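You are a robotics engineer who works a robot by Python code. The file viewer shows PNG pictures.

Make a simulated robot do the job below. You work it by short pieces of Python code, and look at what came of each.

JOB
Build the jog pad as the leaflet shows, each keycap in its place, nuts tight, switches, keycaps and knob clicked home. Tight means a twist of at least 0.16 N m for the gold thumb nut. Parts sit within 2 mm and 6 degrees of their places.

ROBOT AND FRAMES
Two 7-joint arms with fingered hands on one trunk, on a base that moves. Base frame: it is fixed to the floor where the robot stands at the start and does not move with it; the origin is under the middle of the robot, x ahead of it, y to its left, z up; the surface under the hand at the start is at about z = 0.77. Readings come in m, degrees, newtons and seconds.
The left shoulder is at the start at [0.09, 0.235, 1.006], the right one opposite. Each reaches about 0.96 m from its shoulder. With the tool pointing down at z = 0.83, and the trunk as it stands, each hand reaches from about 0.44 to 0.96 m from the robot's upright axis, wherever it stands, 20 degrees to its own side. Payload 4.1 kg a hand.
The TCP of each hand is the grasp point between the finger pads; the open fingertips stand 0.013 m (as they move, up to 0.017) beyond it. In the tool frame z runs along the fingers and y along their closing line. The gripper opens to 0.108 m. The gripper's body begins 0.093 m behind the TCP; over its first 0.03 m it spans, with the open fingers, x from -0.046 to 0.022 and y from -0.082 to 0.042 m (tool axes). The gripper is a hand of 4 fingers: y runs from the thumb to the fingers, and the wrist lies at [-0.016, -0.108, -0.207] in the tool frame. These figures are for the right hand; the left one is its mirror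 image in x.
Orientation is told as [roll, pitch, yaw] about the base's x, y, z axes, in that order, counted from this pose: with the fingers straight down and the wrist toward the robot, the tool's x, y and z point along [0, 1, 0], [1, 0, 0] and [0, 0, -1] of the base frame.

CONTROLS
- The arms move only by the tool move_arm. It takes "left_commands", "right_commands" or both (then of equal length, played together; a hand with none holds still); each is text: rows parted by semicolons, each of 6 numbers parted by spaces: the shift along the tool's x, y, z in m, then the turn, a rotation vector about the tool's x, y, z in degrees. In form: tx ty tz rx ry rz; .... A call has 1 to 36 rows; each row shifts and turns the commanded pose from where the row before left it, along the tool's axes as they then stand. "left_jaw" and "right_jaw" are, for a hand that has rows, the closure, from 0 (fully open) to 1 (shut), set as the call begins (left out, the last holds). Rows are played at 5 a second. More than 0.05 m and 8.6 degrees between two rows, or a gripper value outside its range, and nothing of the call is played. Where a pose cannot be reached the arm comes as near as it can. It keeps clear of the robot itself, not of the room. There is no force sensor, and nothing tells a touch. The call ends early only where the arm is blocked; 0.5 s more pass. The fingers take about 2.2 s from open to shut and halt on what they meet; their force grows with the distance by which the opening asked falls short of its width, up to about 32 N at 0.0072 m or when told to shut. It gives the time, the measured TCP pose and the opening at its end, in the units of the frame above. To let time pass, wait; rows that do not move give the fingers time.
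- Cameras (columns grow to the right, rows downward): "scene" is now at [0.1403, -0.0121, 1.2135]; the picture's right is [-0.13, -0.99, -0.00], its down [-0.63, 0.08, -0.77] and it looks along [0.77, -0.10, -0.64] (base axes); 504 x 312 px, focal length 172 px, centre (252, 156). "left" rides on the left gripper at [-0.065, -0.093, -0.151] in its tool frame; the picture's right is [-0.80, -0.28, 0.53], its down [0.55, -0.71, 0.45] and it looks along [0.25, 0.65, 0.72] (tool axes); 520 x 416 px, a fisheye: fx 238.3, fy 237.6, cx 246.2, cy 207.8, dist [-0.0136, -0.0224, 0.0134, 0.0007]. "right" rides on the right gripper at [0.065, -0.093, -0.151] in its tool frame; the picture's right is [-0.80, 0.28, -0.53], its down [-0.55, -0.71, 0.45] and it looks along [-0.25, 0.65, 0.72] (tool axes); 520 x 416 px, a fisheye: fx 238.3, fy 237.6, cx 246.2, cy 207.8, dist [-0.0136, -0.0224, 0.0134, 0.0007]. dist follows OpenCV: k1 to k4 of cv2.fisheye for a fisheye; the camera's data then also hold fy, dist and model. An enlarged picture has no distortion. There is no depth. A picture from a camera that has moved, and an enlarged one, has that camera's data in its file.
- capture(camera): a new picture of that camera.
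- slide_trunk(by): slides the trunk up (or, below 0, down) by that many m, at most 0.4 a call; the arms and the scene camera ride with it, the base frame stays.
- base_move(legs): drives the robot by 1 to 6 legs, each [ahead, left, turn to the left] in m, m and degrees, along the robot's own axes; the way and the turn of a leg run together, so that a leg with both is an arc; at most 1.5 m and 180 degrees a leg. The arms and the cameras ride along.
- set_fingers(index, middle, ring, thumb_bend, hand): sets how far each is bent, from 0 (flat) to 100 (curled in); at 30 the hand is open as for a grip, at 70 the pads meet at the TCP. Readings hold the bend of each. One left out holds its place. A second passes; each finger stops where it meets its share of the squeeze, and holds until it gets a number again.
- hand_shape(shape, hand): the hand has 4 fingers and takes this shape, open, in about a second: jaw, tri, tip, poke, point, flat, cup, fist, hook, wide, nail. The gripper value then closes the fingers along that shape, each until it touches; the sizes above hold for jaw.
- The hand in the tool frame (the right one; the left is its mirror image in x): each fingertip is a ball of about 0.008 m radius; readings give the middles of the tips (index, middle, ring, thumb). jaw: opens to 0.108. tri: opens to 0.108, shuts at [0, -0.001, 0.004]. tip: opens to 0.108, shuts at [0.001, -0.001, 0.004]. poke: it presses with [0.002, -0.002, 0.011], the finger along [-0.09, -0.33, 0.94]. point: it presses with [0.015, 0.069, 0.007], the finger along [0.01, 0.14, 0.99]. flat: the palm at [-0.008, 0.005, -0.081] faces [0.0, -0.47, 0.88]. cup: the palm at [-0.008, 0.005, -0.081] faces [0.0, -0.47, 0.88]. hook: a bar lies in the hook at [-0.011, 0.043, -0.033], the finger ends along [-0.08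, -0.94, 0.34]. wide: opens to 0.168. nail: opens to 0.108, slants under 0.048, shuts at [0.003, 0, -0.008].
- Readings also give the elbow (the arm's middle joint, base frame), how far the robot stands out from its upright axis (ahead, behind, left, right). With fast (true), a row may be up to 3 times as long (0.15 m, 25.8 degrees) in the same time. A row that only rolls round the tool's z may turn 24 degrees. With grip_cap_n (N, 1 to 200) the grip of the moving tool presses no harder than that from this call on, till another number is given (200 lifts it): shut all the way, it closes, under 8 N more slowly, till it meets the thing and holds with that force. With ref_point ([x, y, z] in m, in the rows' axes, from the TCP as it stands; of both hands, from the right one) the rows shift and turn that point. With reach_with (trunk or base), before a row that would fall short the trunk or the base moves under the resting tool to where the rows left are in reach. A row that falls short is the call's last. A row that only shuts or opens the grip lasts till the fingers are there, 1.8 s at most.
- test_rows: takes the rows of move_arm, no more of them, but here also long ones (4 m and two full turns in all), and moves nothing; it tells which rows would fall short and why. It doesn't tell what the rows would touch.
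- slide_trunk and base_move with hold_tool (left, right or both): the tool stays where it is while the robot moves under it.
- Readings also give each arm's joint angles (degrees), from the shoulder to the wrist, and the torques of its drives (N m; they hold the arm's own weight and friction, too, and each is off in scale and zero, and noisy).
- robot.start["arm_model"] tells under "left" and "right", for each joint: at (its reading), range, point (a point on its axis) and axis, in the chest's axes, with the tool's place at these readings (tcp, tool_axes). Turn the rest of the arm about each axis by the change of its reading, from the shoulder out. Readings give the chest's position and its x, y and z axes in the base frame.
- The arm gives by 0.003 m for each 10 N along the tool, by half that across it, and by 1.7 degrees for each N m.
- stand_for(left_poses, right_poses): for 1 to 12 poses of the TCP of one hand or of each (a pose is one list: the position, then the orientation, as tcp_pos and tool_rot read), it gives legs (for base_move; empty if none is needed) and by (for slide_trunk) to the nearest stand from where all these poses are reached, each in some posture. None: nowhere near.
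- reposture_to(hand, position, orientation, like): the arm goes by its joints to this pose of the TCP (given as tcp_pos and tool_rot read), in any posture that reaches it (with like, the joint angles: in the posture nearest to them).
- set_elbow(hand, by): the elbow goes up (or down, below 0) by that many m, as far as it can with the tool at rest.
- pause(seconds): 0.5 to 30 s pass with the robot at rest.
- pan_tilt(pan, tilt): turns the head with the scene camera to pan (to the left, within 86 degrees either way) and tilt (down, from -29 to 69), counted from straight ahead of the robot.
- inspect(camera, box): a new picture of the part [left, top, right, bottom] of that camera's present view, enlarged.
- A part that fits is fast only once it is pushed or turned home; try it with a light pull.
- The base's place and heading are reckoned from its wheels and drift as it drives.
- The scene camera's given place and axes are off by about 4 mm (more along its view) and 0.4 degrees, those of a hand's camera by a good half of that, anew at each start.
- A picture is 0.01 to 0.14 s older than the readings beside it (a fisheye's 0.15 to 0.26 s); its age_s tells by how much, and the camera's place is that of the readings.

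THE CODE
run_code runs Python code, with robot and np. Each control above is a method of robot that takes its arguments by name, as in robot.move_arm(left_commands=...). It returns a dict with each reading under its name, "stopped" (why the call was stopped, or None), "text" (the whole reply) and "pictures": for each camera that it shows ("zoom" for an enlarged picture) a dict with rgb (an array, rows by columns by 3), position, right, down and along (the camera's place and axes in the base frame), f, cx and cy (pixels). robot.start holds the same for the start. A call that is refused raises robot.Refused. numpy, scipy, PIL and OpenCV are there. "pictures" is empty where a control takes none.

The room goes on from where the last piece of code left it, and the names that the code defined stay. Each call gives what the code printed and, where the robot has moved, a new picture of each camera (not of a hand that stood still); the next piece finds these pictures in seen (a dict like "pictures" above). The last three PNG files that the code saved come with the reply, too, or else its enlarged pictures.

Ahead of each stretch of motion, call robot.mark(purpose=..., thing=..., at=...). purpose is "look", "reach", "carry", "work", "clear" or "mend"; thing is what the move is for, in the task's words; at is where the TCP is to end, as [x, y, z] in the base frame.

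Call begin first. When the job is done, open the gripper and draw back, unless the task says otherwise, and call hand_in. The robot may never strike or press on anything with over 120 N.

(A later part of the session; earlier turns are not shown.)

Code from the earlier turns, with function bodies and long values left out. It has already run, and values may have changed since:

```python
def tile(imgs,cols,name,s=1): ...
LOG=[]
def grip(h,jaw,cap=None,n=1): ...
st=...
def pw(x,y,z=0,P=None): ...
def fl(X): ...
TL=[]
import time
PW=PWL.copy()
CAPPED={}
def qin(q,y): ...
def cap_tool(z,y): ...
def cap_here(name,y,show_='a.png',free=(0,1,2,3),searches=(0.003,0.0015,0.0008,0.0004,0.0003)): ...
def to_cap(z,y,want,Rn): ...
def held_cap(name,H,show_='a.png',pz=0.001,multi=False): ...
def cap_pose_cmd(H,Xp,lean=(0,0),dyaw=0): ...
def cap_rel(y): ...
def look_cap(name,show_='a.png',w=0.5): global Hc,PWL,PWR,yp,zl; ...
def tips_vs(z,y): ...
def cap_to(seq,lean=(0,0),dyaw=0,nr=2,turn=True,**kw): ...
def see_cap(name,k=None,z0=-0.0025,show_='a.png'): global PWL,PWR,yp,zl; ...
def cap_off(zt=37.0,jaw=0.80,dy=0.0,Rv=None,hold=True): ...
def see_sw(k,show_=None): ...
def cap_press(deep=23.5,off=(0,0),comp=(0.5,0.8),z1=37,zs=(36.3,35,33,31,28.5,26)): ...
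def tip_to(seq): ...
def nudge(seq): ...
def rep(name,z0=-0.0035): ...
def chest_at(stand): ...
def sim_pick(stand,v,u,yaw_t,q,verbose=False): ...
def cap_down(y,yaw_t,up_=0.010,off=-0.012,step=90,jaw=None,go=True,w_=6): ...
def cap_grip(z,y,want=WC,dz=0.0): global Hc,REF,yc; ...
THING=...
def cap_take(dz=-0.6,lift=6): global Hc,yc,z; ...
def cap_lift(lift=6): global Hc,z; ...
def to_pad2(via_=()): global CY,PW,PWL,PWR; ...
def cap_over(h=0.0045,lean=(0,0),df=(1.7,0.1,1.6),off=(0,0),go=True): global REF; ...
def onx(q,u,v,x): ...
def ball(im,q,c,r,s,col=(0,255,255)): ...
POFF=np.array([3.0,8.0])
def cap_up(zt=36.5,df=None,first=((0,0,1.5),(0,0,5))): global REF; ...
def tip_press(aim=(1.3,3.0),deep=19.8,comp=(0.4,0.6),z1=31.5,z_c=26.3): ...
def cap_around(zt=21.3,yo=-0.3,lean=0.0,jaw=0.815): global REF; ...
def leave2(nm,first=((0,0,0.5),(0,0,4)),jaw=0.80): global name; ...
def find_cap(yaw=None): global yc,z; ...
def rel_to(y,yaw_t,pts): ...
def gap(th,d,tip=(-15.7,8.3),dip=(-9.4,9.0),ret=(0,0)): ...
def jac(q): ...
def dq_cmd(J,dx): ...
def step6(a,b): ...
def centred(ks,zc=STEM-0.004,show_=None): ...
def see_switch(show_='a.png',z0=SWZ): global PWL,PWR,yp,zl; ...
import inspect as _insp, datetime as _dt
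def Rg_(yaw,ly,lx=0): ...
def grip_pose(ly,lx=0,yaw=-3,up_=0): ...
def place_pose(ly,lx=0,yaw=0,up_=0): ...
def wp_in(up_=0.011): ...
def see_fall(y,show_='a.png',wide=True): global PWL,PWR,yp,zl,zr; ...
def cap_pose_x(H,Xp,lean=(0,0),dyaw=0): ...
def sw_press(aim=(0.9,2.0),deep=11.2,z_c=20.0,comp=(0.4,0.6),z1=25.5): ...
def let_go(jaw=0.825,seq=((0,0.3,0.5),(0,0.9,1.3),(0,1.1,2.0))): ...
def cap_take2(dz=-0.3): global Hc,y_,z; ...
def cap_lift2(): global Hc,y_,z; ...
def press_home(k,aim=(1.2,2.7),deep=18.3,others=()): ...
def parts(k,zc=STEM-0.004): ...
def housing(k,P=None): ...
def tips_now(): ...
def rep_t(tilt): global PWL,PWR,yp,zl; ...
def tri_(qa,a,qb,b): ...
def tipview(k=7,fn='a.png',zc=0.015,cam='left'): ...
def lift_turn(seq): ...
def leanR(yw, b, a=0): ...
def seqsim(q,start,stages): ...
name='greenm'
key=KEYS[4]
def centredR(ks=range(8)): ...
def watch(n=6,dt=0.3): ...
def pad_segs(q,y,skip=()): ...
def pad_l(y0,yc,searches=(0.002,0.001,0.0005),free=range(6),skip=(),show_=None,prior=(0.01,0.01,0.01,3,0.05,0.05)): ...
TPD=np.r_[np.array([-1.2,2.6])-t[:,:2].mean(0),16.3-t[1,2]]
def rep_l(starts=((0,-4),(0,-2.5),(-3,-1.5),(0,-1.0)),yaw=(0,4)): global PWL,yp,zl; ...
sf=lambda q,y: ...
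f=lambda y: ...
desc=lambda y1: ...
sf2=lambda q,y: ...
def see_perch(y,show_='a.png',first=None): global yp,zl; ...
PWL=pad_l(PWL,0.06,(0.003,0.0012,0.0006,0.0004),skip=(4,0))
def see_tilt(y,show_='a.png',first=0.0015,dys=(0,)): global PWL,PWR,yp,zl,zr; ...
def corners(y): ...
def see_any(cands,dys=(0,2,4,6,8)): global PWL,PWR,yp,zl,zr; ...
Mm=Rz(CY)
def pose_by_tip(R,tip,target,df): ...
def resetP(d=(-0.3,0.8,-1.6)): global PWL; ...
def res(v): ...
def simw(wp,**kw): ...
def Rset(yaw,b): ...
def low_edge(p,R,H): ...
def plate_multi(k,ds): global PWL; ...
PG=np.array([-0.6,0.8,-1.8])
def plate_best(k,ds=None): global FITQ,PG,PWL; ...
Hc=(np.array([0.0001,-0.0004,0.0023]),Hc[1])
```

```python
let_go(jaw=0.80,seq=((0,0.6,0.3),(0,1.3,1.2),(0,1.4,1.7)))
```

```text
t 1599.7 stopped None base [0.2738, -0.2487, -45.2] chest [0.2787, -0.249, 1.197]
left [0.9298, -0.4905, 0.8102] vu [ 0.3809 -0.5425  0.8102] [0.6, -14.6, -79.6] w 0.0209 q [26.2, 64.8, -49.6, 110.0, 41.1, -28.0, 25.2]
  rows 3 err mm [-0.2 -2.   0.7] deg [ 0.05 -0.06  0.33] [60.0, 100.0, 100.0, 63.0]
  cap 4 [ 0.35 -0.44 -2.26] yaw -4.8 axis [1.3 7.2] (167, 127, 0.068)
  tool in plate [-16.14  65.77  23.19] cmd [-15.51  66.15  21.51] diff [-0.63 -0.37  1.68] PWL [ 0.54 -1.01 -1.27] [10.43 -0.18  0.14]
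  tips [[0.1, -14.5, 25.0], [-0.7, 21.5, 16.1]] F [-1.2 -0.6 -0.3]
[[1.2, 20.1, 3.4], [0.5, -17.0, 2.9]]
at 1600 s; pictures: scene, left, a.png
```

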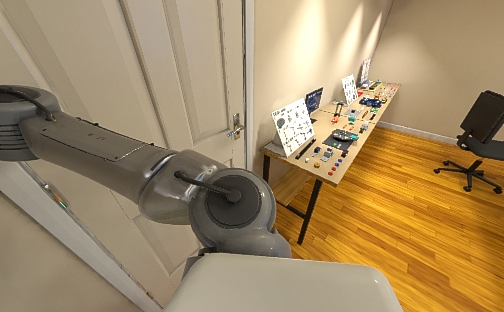

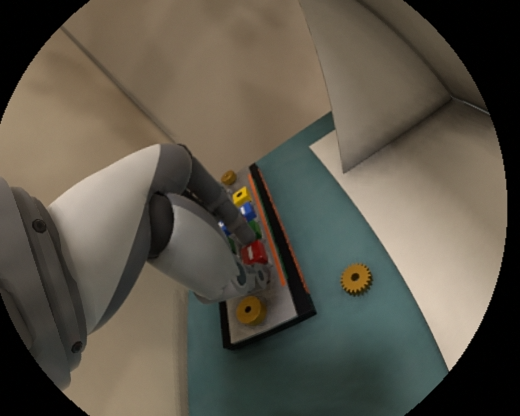

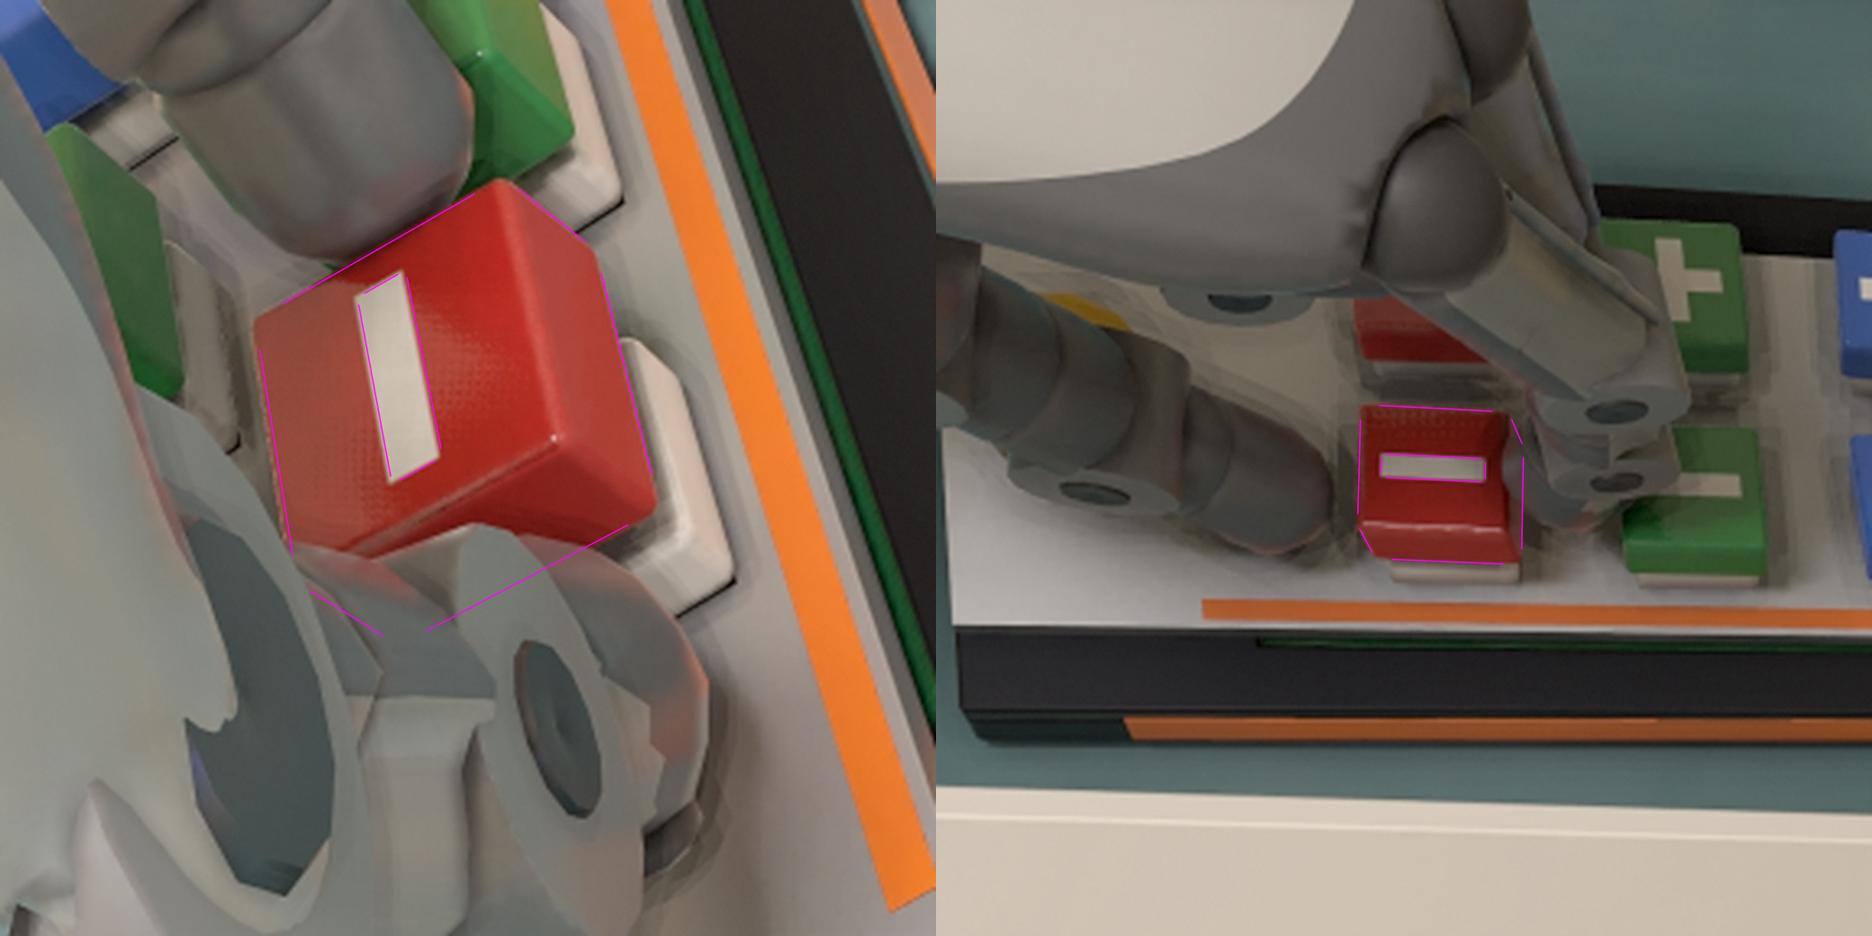

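```python
s_=_insp.getsource(see_cap);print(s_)
nudge([(0,-0.5,1.5),(0,-0.9,3.3),(0,-1,5)])
```

```text
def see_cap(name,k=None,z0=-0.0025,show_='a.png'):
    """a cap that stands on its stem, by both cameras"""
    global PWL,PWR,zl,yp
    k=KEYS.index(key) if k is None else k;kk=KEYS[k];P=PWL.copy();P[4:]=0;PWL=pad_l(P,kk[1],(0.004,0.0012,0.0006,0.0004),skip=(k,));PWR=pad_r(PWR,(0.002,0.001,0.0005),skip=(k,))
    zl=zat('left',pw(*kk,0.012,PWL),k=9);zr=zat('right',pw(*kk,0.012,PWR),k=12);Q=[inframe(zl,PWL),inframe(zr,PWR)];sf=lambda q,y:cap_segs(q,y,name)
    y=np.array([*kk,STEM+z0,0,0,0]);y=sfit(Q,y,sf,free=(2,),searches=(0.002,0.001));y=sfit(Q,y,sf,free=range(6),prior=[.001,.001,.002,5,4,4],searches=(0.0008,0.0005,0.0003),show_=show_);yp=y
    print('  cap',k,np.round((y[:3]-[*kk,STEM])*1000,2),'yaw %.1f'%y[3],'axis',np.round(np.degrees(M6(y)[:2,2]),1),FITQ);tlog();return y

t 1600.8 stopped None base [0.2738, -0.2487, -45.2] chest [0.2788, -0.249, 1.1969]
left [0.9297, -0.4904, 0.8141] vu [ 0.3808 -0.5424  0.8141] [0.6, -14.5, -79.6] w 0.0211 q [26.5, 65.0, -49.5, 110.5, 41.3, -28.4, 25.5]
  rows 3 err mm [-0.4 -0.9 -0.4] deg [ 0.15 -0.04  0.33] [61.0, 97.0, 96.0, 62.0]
at 1601 s; pictures: scene, left
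```

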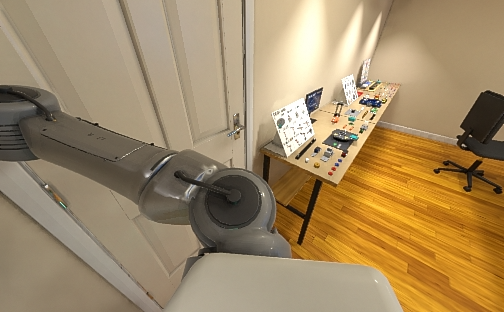

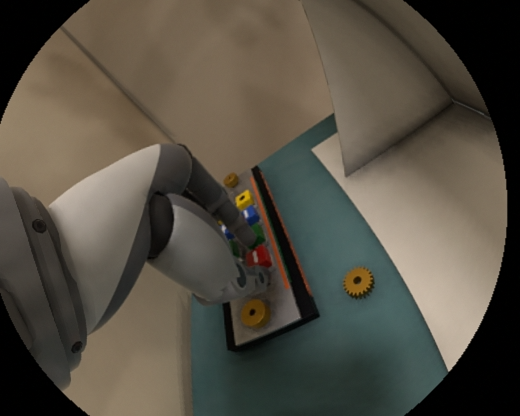

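```python
exec(s_.replace("P=PWL.copy();P[4:]=0;PWL=pad_l(P,kk[1],(0.004,0.0012,0.0006,0.0004),skip=(k,));","plate_best(k);"));rep(name,-0.0025);print(POFF)
```

```text
cap 4 [-0.04  0.3  -2.69] yaw -0.0 axis [ 0.3 -0.3] (163, 155, 0.027)
  tool in plate [-15.82  63.43  27.83] cmd [-15.51  65.15  26.51] diff [-0.31 -1.71  1.33] PWL [-0.    1.38 -1.4 ] [10.34  0.03 -0.17]
  tips [[-0.6, -16.6, 27.6], [0.1, 21.3, 20.5]] F [-0.8  0.2  0.5]
[3. 8.]
at 1601 s; pictures: a.png
```

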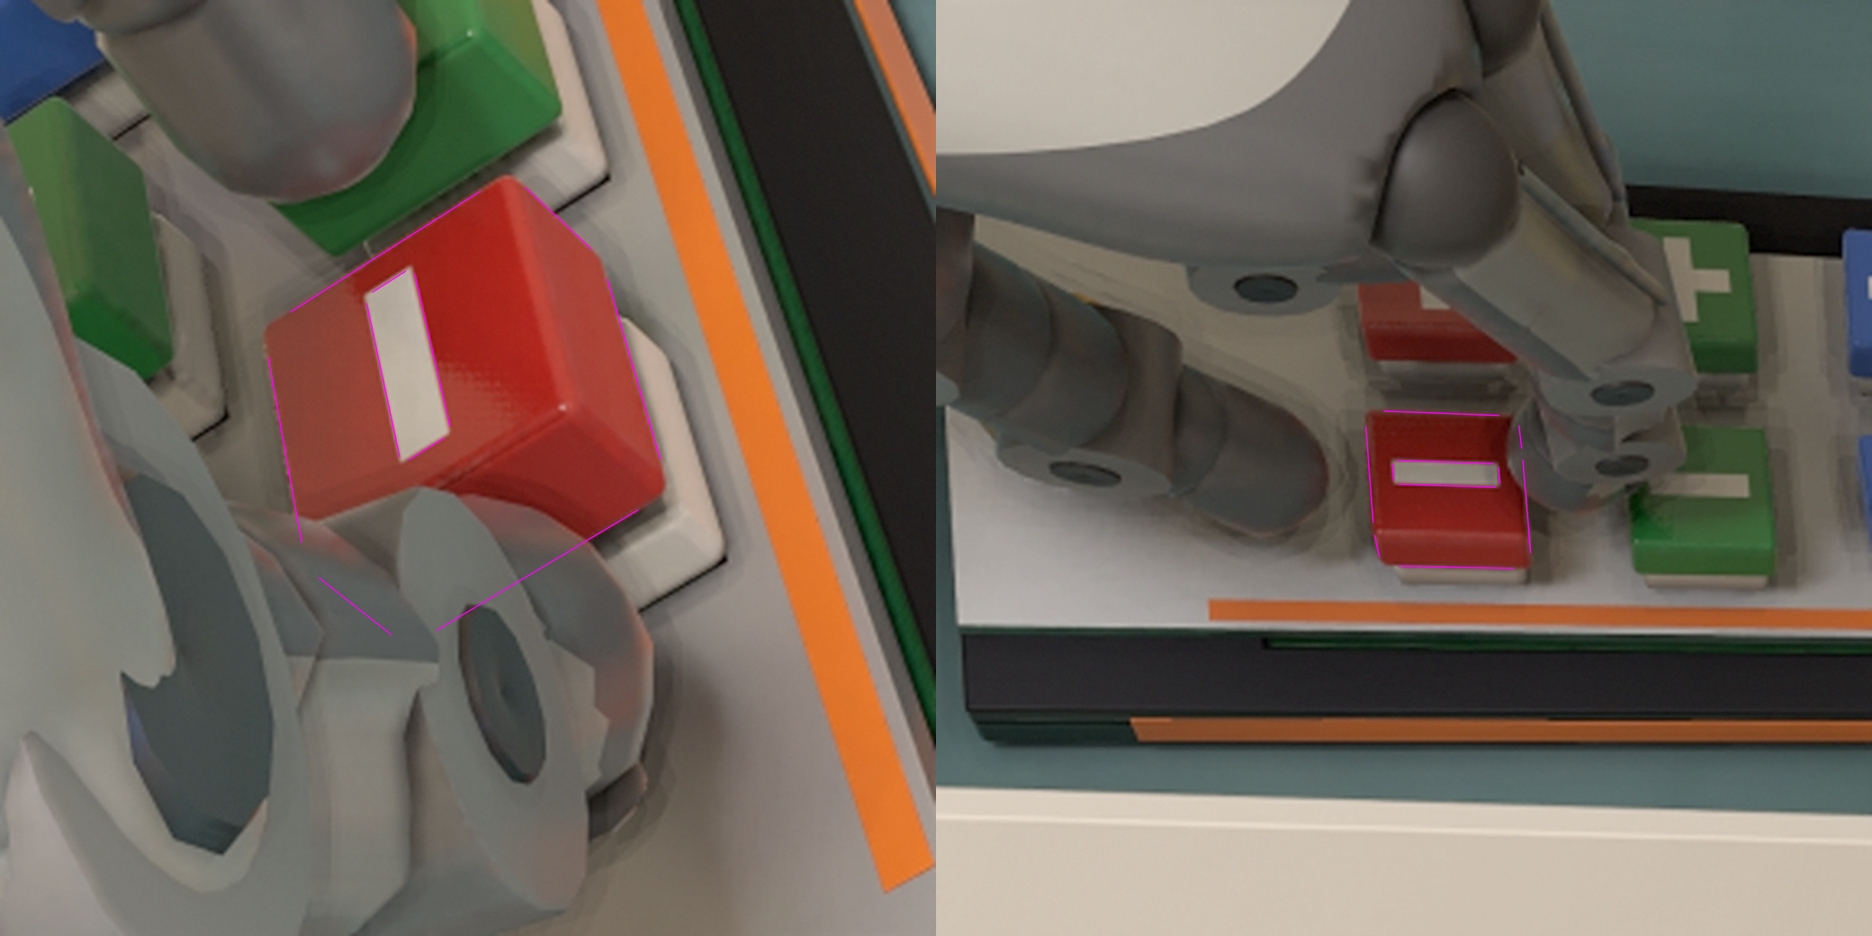

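```python
cap_up(df=np.array([0,-1.9,0.6]),first=((0,0,1.5),));print(st['left_bend'],np.round(np.array(st['left_fingertips'])[[0,3]]*1000,1).tolist());watch(5)
```

```text
t 1602.4 stopped None base [0.2738, -0.2487, -45.2] chest [0.2789, -0.2491, 1.197]
left [0.9335, -0.4851, 0.8237] vu [ 0.3853 -0.5376  0.8237] [-0.3, -0.1, -79.6] w 0.0211 q [39.3, 66.9, -57.0, 110.1, 56.2, -43.1, 22.1]
  rows 5 err mm [ 0.7 -0.9 -0.2] deg [-0.15  0.28  0.24] [61.0, 93.0, 95.0, 62.0]
t 1603.7 stopped None base [0.2738, -0.2487, -45.2] chest [0.2789, -0.2492, 1.1969]
left [0.9335, -0.4854, 0.8237] vu [ 0.3853 -0.5379  0.8237] [-0.3, -0.1, -79.6] w 0.0002 q [39.3, 66.9, -57.0, 110.1, 56.2, -43.1, 22.1]
   [68.0, 93.0, 95.0, 70.0] [[-0.0022, 0.0055, 0.0051], [0.0104, -0.0044, -0.0507], [0.0275, -0.0077, -0.0592], [-0.0015, -0.0078, 0.0042]]
  cap 4 [-0.04  0.21 -2.72] yaw -0.4 axis [ 0.2 -0. ] (115, 100, 0.027)
  tool in plate [-12.05  68.22  37.12] cmd [-12.   69.9  35.9] diff [-0.05 -1.68  1.22] PWL [-0.78  1.57 -0.37] [10.24  0.08 -0.1 ]
  tips [[0.8, 2.7, 32.0], [1.4, 16.0, 32.9]] F [0. 0. 0.]
[68.0, 93.0, 95.0, 70.0] [[-2.2, 5.5, 5.1], [-1.5, -7.8, 4.2]]
px per mm 3.8 [[(0, 0), (0, 0), (0, 0), (0, 0), (0, 0)], [(0, 0), (0, 0), (0, 0), (0, 0), (0, 0)]]
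at 1604 s; pictures: scene, left, a.png
```

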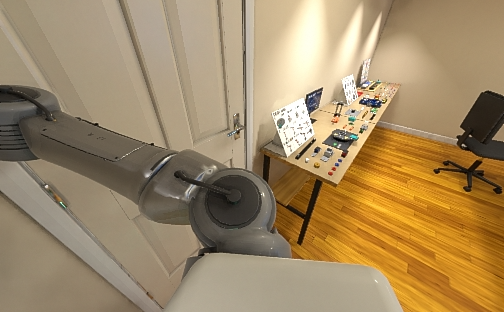

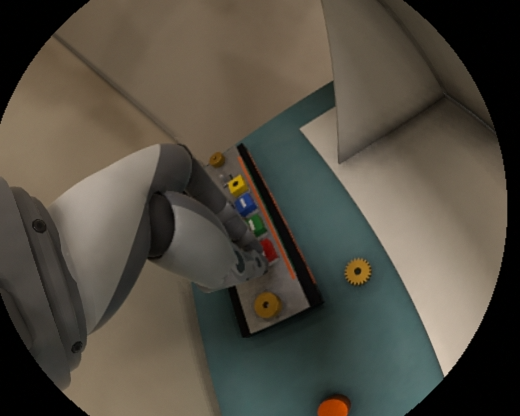

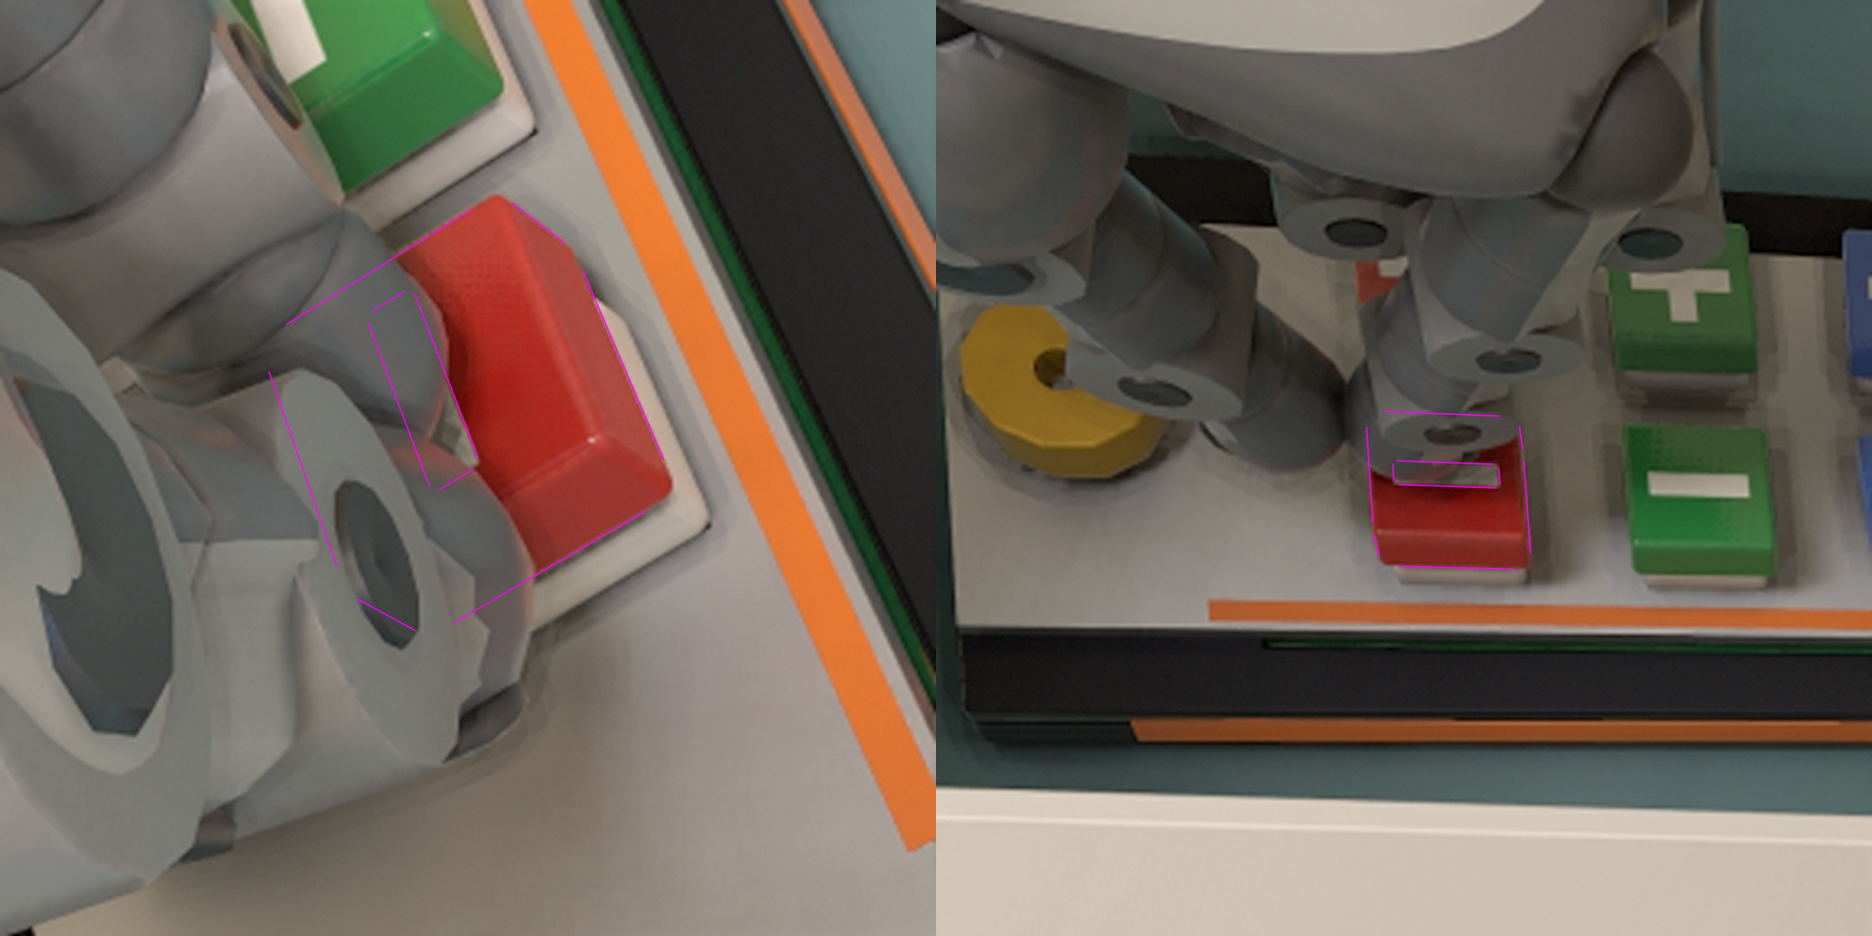

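```python
L=[(i,round(r['clock'],1),r['left_bend'],np.round(np.array(r['left_fingertips'])[[0,3]]*1000,1).tolist()) for i,r in enumerate(LOG) if 'left_bend' in r]
idx=[j for j in range(1,len(L)) if L[j][2][0]>=67 and L[j][2][3]>=69 and L[j-1][2][3]<68]
for j in idx[-13:]:
    print(L[j-1][1:3],'->',L[j][1:],'->',L[j+1][1:3] if j+1<len(L) else '')
```

```text
(1014.1, [62.0, 93.0, 95.0, 62.0]) -> (1018.0, [70.0, 100.0, 100.0, 72.0], [[-1.8, 4.6, 3.9], [-1.1, -5.1, 1.5]]) -> (1021.3, [70.0, 100.0, 100.0, 72.0])
(1058.3, [61.0, 94.0, 95.0, 62.0]) -> (1061.0, [70.0, 100.0, 100.0, 72.0], [[-2.6, 3.1, 4.4], [-2.2, -6.3, 2.9]]) -> (1062.3, [70.0, 100.0, 100.0, 72.0])
(1076.7, [62.0, 93.0, 95.0, 62.0]) -> (1080.0, [69.0, 100.0, 100.0, 72.0], [[-1.0, 6.7, 4.8], [-1.5, -1.4, 2.2]]) -> (1081.5, [69.0, 100.0, 100.0, 71.0])
(1116.5, [62.0, 93.0, 95.0, 64.0]) -> (1117.6, [69.0, 95.0, 96.0, 70.0], [[-2.0, 5.3, 4.9], [-2.0, -4.9, 3.1]]) -> (1128.3, [69.0, 99.0, 100.0, 70.0])
(1169.0, [62.0, 93.0, 95.0, 64.0]) -> (1170.1, [69.0, 93.0, 95.0, 70.0], [[-1.8, 5.9, 5.4], [-1.1, -6.3, 3.3]]) -> (1173.0, [69.0, 100.0, 100.0, 70.0])
(1202.0, [65.0, 93.0, 95.0, 65.0]) -> (1203.4, [67.0, 95.0, 97.0, 70.0], [[-1.9, 6.2, 5.7], [-1.2, -8.0, 3.1]]) -> (1204.5, [70.0, 95.0, 98.0, 71.0])
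(1258.6, [63.0, 93.0, 95.0, 63.0]) -> (1260.1, [70.0, 94.0, 96.0, 70.0], [[-2.2, 2.8, 3.9], [-0.7, -6.8, 2.8]]) -> (1263.0, [70.0, 100.0, 100.0, 72.0])
(1289.7, [62.0, 93.0, 95.0, 62.0]) -> (1291.0, [68.0, 93.0, 95.0, 70.0], [[-2.7, 6.3, 4.7], [-0.9, -7.4, 4.6]]) -> (1291.5, [70.0, 96.0, 98.0, 72.0])
(1318.7, [62.0, 93.0, 95.0, 64.0]) -> (1320.0, [70.0, 95.0, 97.0, 70.0], [[-2.7, 1.0, 4.1], [-1.2, -7.8, 4.0]]) -> (1328.5, [69.0, 97.0, 99.0, 70.0])
(1380.5, [61.0, 93.0, 95.0, 61.0]) -> (1382.0, [69.0, 93.0, 95.0, 70.0], [[-2.1, 5.5, 4.7], [-1.4, -8.3, 4.1]]) -> (1382.5, [70.0, 96.0, 98.0, 72.0])
(1413.3, [62.0, 93.0, 95.0, 63.0]) -> (1414.8, [70.0, 94.0, 96.0, 70.0], [[-1.8, 2.9, 3.9], [-0.1, -7.5, 2.9]]) -> (1416.0, [70.0, 100.0, 100.0, 72.0])
(1450.4, [61.0, 93.0, 95.0, 63.0]) -> (1451.7, [69.0, 95.0, 97.0, 70.0], [[-1.8, 5.1, 4.2], [-1.0, -7.4, 4.1]]) -> (1452.2, [67.0, 97.0, 99.0, 70.0])
(1602.4, [61.0, 93.0, 95.0, 62.0]) -> (1603.7, [68.0, 93.0, 95.0, 70.0], [[-2.2, 5.5, 5.1], [-1.5, -7.8, 4.2]]) ->
at 1604 s; pictures: none, as the robot has not moved
```

```python
grip('left',1.0,200,n=6);time.sleep(0.5);watch(5)
```

```text
t 1605.4 stopped None base [0.2738, -0.2487, -45.2] chest [0.2789, -0.2492, 1.1969]
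left [0.9335, -0.4855, 0.8238] vu [ 0.3852 -0.538   0.8238] [-0.3, -0.1, -79.6] w 0.0002 q [39.3, 66.9, -57.0, 110.1, 56.2, -43.1, 22.1]
   [70.0, 100.0, 100.0, 71.0] [[-0.0029, 0.0041, 0.0053], [0.0094, -0.0029, -0.0646], [0.0272, -0.0049, -0.0708], [-0.0017, -0.0052, 0.0029]]
px per mm 3.8 [[(0, 0), (0, 0), (0, 0), (0, 0), (0, 0)], [(0, 0), (0, 0), (0, 0), (0, 0), (0, 0)]]
at 1605 s; pictures: scene, 10150_zoom.png, 10152_zoom.png, 10154_zoom.png
```

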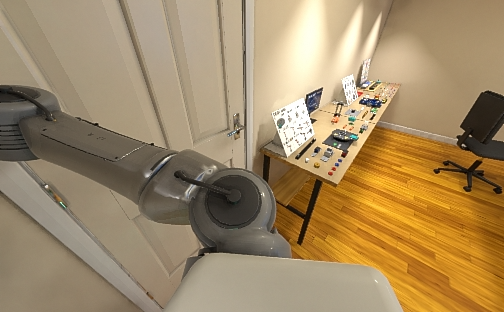

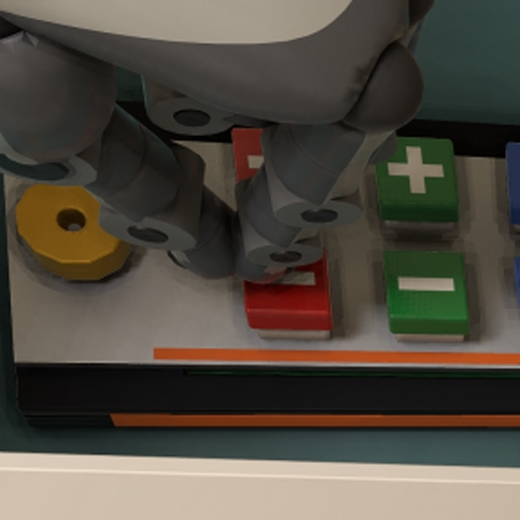

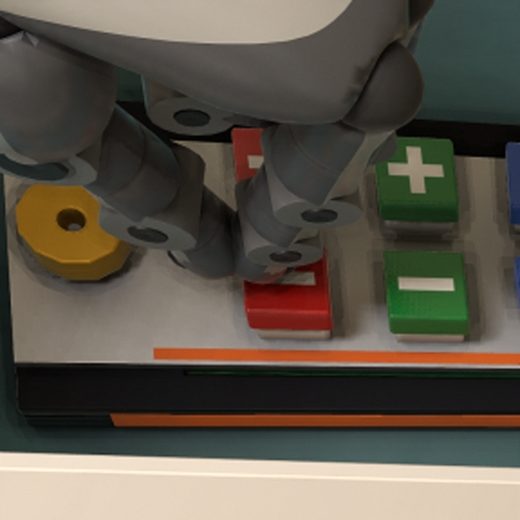

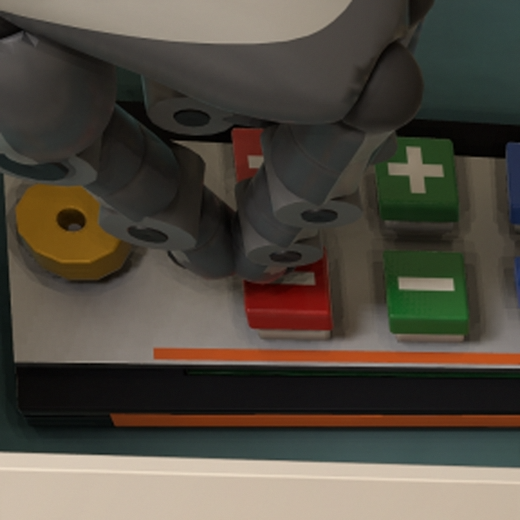

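```python
rep(name,-0.0025);st['left_fingertips']=[[-0.0023,0.0039,0.0043]]+list(st['left_fingertips'][1:]);print(np.round(tips_now(),1));REF=[LOG[-1]]
robot.mark(purpose='work',thing=THING[name],at=fl(pw(*key,0.023)))
tip_press(aim=(0.9,2.7),deep=18.3);rep(name,-0.004);CAPPED[4]='redm'
```

```text
cap 4 [-0.03  0.19 -2.76] yaw -0.4 axis [0.2 0.1] (119, 95, 0.03)
  tool in plate [-11.99  68.21  37.11] cmd [-12.   69.9  35.9] diff [ 0.01 -1.69  1.21] PWL [-0.81  1.57 -0.34] [10.25  0.04 -0.1 ]
  tips [[0.1, 4.1, 31.8], [1.3, 13.4, 34.2]] F [ 0.4 -0.4  0. ]
[[ 0.7  4.3 32.8]
 [ 1.3 13.4 34.2]]
t 1608.3 stopped None base [0.2738, -0.2487, -45.2] chest [0.2789, -0.2492, 1.1969]
left [0.9327, -0.4859, 0.8223] vu [ 0.3844 -0.5383  0.8223] [0.1, -0.1, -79.6] w 0.0002 q [39.2, 66.6, -57.0, 109.9, 55.8, -43.2, 21.9]
  rows 12 err mm [-0.5 -0.2 -0.3] deg [-0.08 -0.12  0.24] [70.0, 100.0, 100.0, 71.0]
  cap 4 [-0.2   0.01 -4.06] yaw -1.3 axis [ 0.2 -0.2] (121, 102, 0.036)
  tool in plate [-11.31  67.34  35.34] cmd [-11.8  68.3  34.6] diff [ 0.49 -0.96  0.74] PWL [-0.35  1.8  -0.33] [10.17  0.03 -0.01]
  tips [[0.8, 3.2, 30.0], [2.0, 12.5, 32.4]] F [0.4 0.9 0.6]
at 1608 s; pictures: scene, a.png
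```

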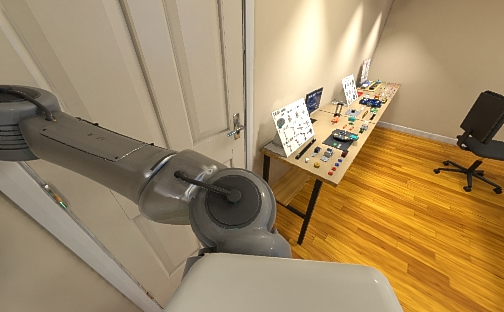

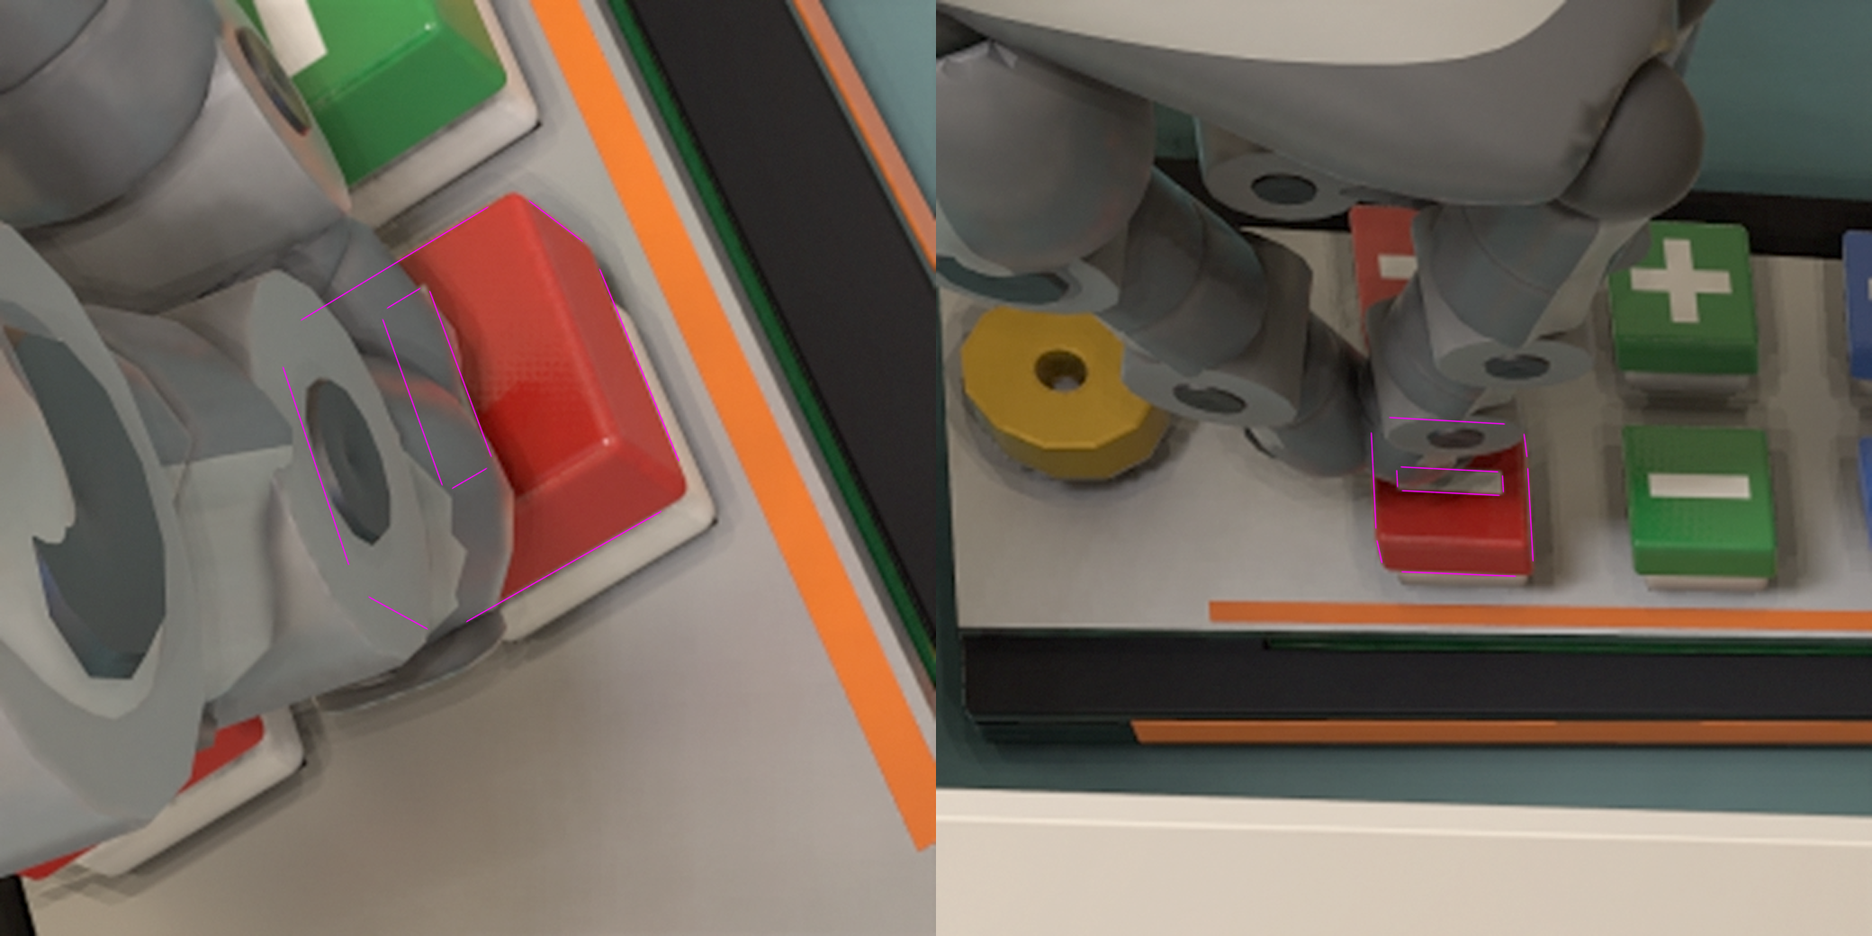

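```python
for i in range(2): centred([4,5,6])
centredR()
```

```text
4 redm [-0.21  0.03] yaw -1.4 (52, 45) | [-0.26 -0.08] yaw -1.4 (65, 53)
5 greenm [-0.01  0.05] yaw -0.1 (67, 66) | [-0.01  0.04] yaw -0.1 (90, 88)
6 bluem [0.04 0.01] yaw 3.6 (90, 90) | [-0.04  0.  ] yaw 3.7 (90, 87)
4 redm [-0.22  0.03] yaw -1.4 (52, 46) | [-0.26 -0.09] yaw -1.4 (65, 53)
5 greenm [-0.01  0.05] yaw -0.1 (67, 66) | [-0.01  0.04] yaw -0.1 (90, 88)
6 bluem [0.04 0.  ] yaw 3.6 (90, 90) | [-0.05  0.01] yaw 3.7 (90, 87)
0 redp [0.08 0.09] yaw 0.4 (39, 27, 0.094)
1 greenp [ 0.05 -0.01] yaw 0.9 (86, 84, 0.039)
2 bluep [-0.   -0.06] yaw -2.3 (96, 95, 0.05)
3 yring [-0.02 -0.03] yaw 1.0 (96, 94, 0.047)
4 redm [-0.25 -0.09] yaw -1.5 (64, 52, 0.042)
5 greenm [-0.02  0.04] yaw -0.1 (90, 90, 0.043)
6 bluem [-0.05  0.01] yaw 3.7 (90, 86, 0.041)
7 ydot [-0.07 -0.03] yaw -1.9 (80, 76, 0.036)
at 1608 s; pictures: 10249_zoom.png, 10251_zoom.png, 10253_zoom.png
```

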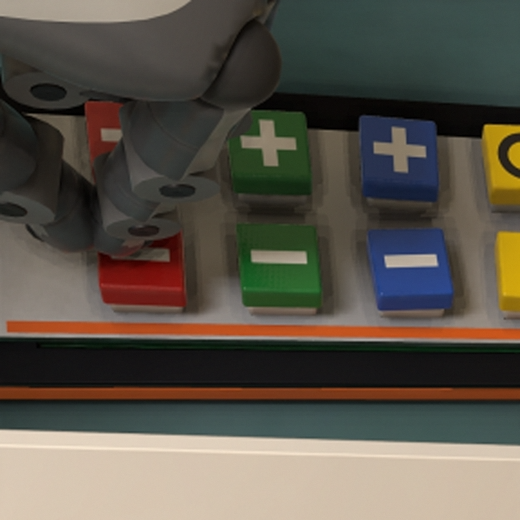

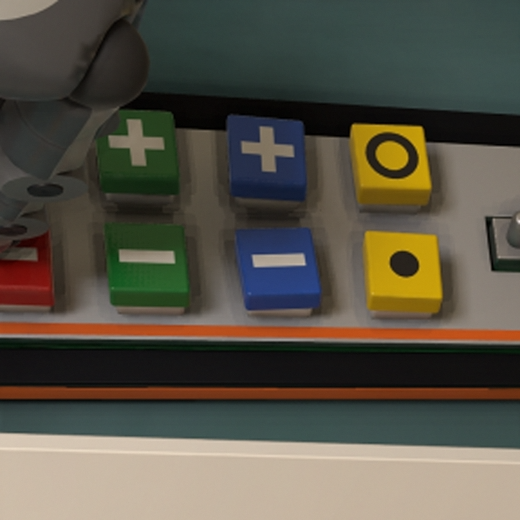

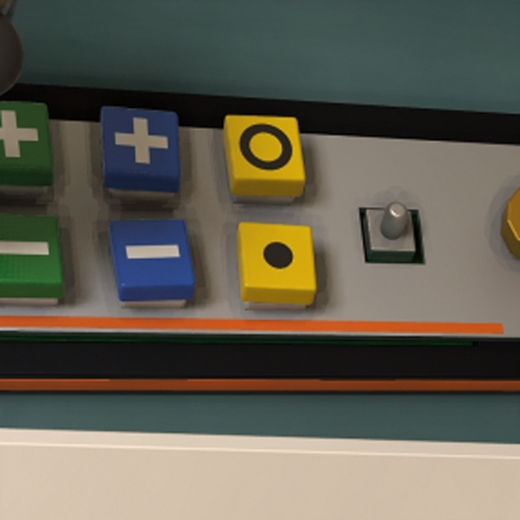

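```python
ims=[housing(4),housing(5),housing(0)]; tile(ims,3,'a.png',0.6); print(TPD)
```

```text
4 housing [-0.03  0.08] (22, 22, 0.005)
5 housing [-0.04  0.04] (22, 22, 0.003)
0 housing [-0.14  0.11] (19, 14, 0.011)
[-2.6227  3.2835 17.4763]
at 1608 s; pictures: a.png
```

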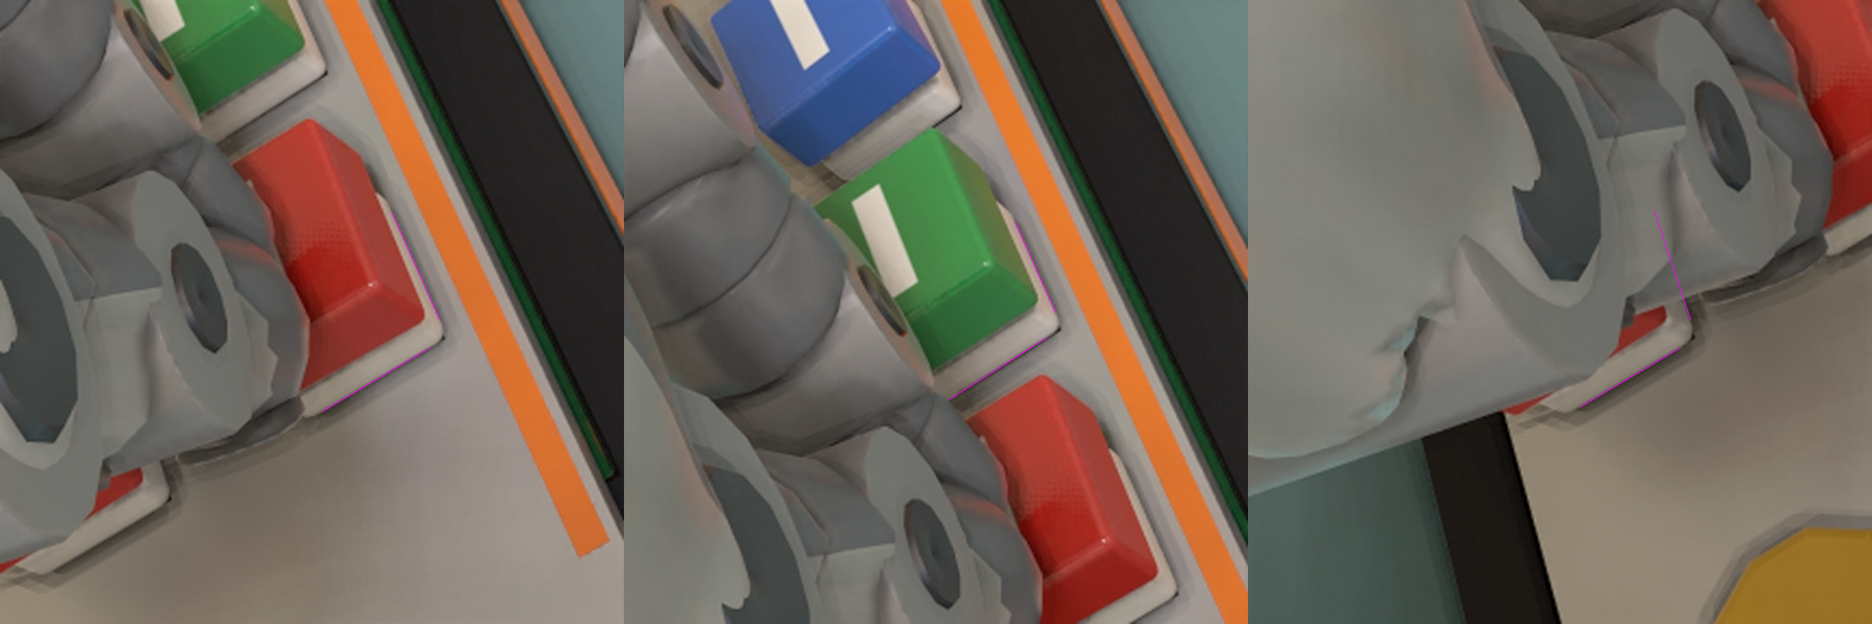

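```python
st['left_fingertips']=[[-0.0023,0.0039,0.0043]]+list(st['left_fingertips'][1:])
tip_to([(0.9,5.5,28.5),(0.9,6.2,25.5),(0.9,6.2,23.7)]);rep(name,-0.004)
```

```text
t 1609.4 stopped None base [0.2738, -0.2487, -45.2] chest [0.2785, -0.2491, 1.197]
left [0.9308, -0.4843, 0.817] vu [ 0.3827 -0.5365  0.817 ] [0.1, -0.2, -79.6] w 0.0002 q [38.6, 66.3, -57.0, 109.7, 55.1, -42.7, 22.0]
  rows 3 err mm [-1.5 -1.3  1.7] deg [-0.18 -0.13  0.24] [70.0, 100.0, 100.0, 71.0]
  cap 4 [ 0.23 -0.25 -4.04] yaw -0.5 axis [-6.1  0.5] (102, 82, 0.046)
  tool in plate [-12.6   68.94  29.68] cmd [-12.3  71.1  27.3] diff [-0.3  -2.16  2.38] PWL [ 1.36  0.39 -0.72] [10.3   0.1  -0.02]
  tips [[-0.4, 4.6, 25.8], [0.7, 14.1, 26.8]] F [0.  0.5 1.7]
at 1610 s; pictures: scene, left, a.png
```

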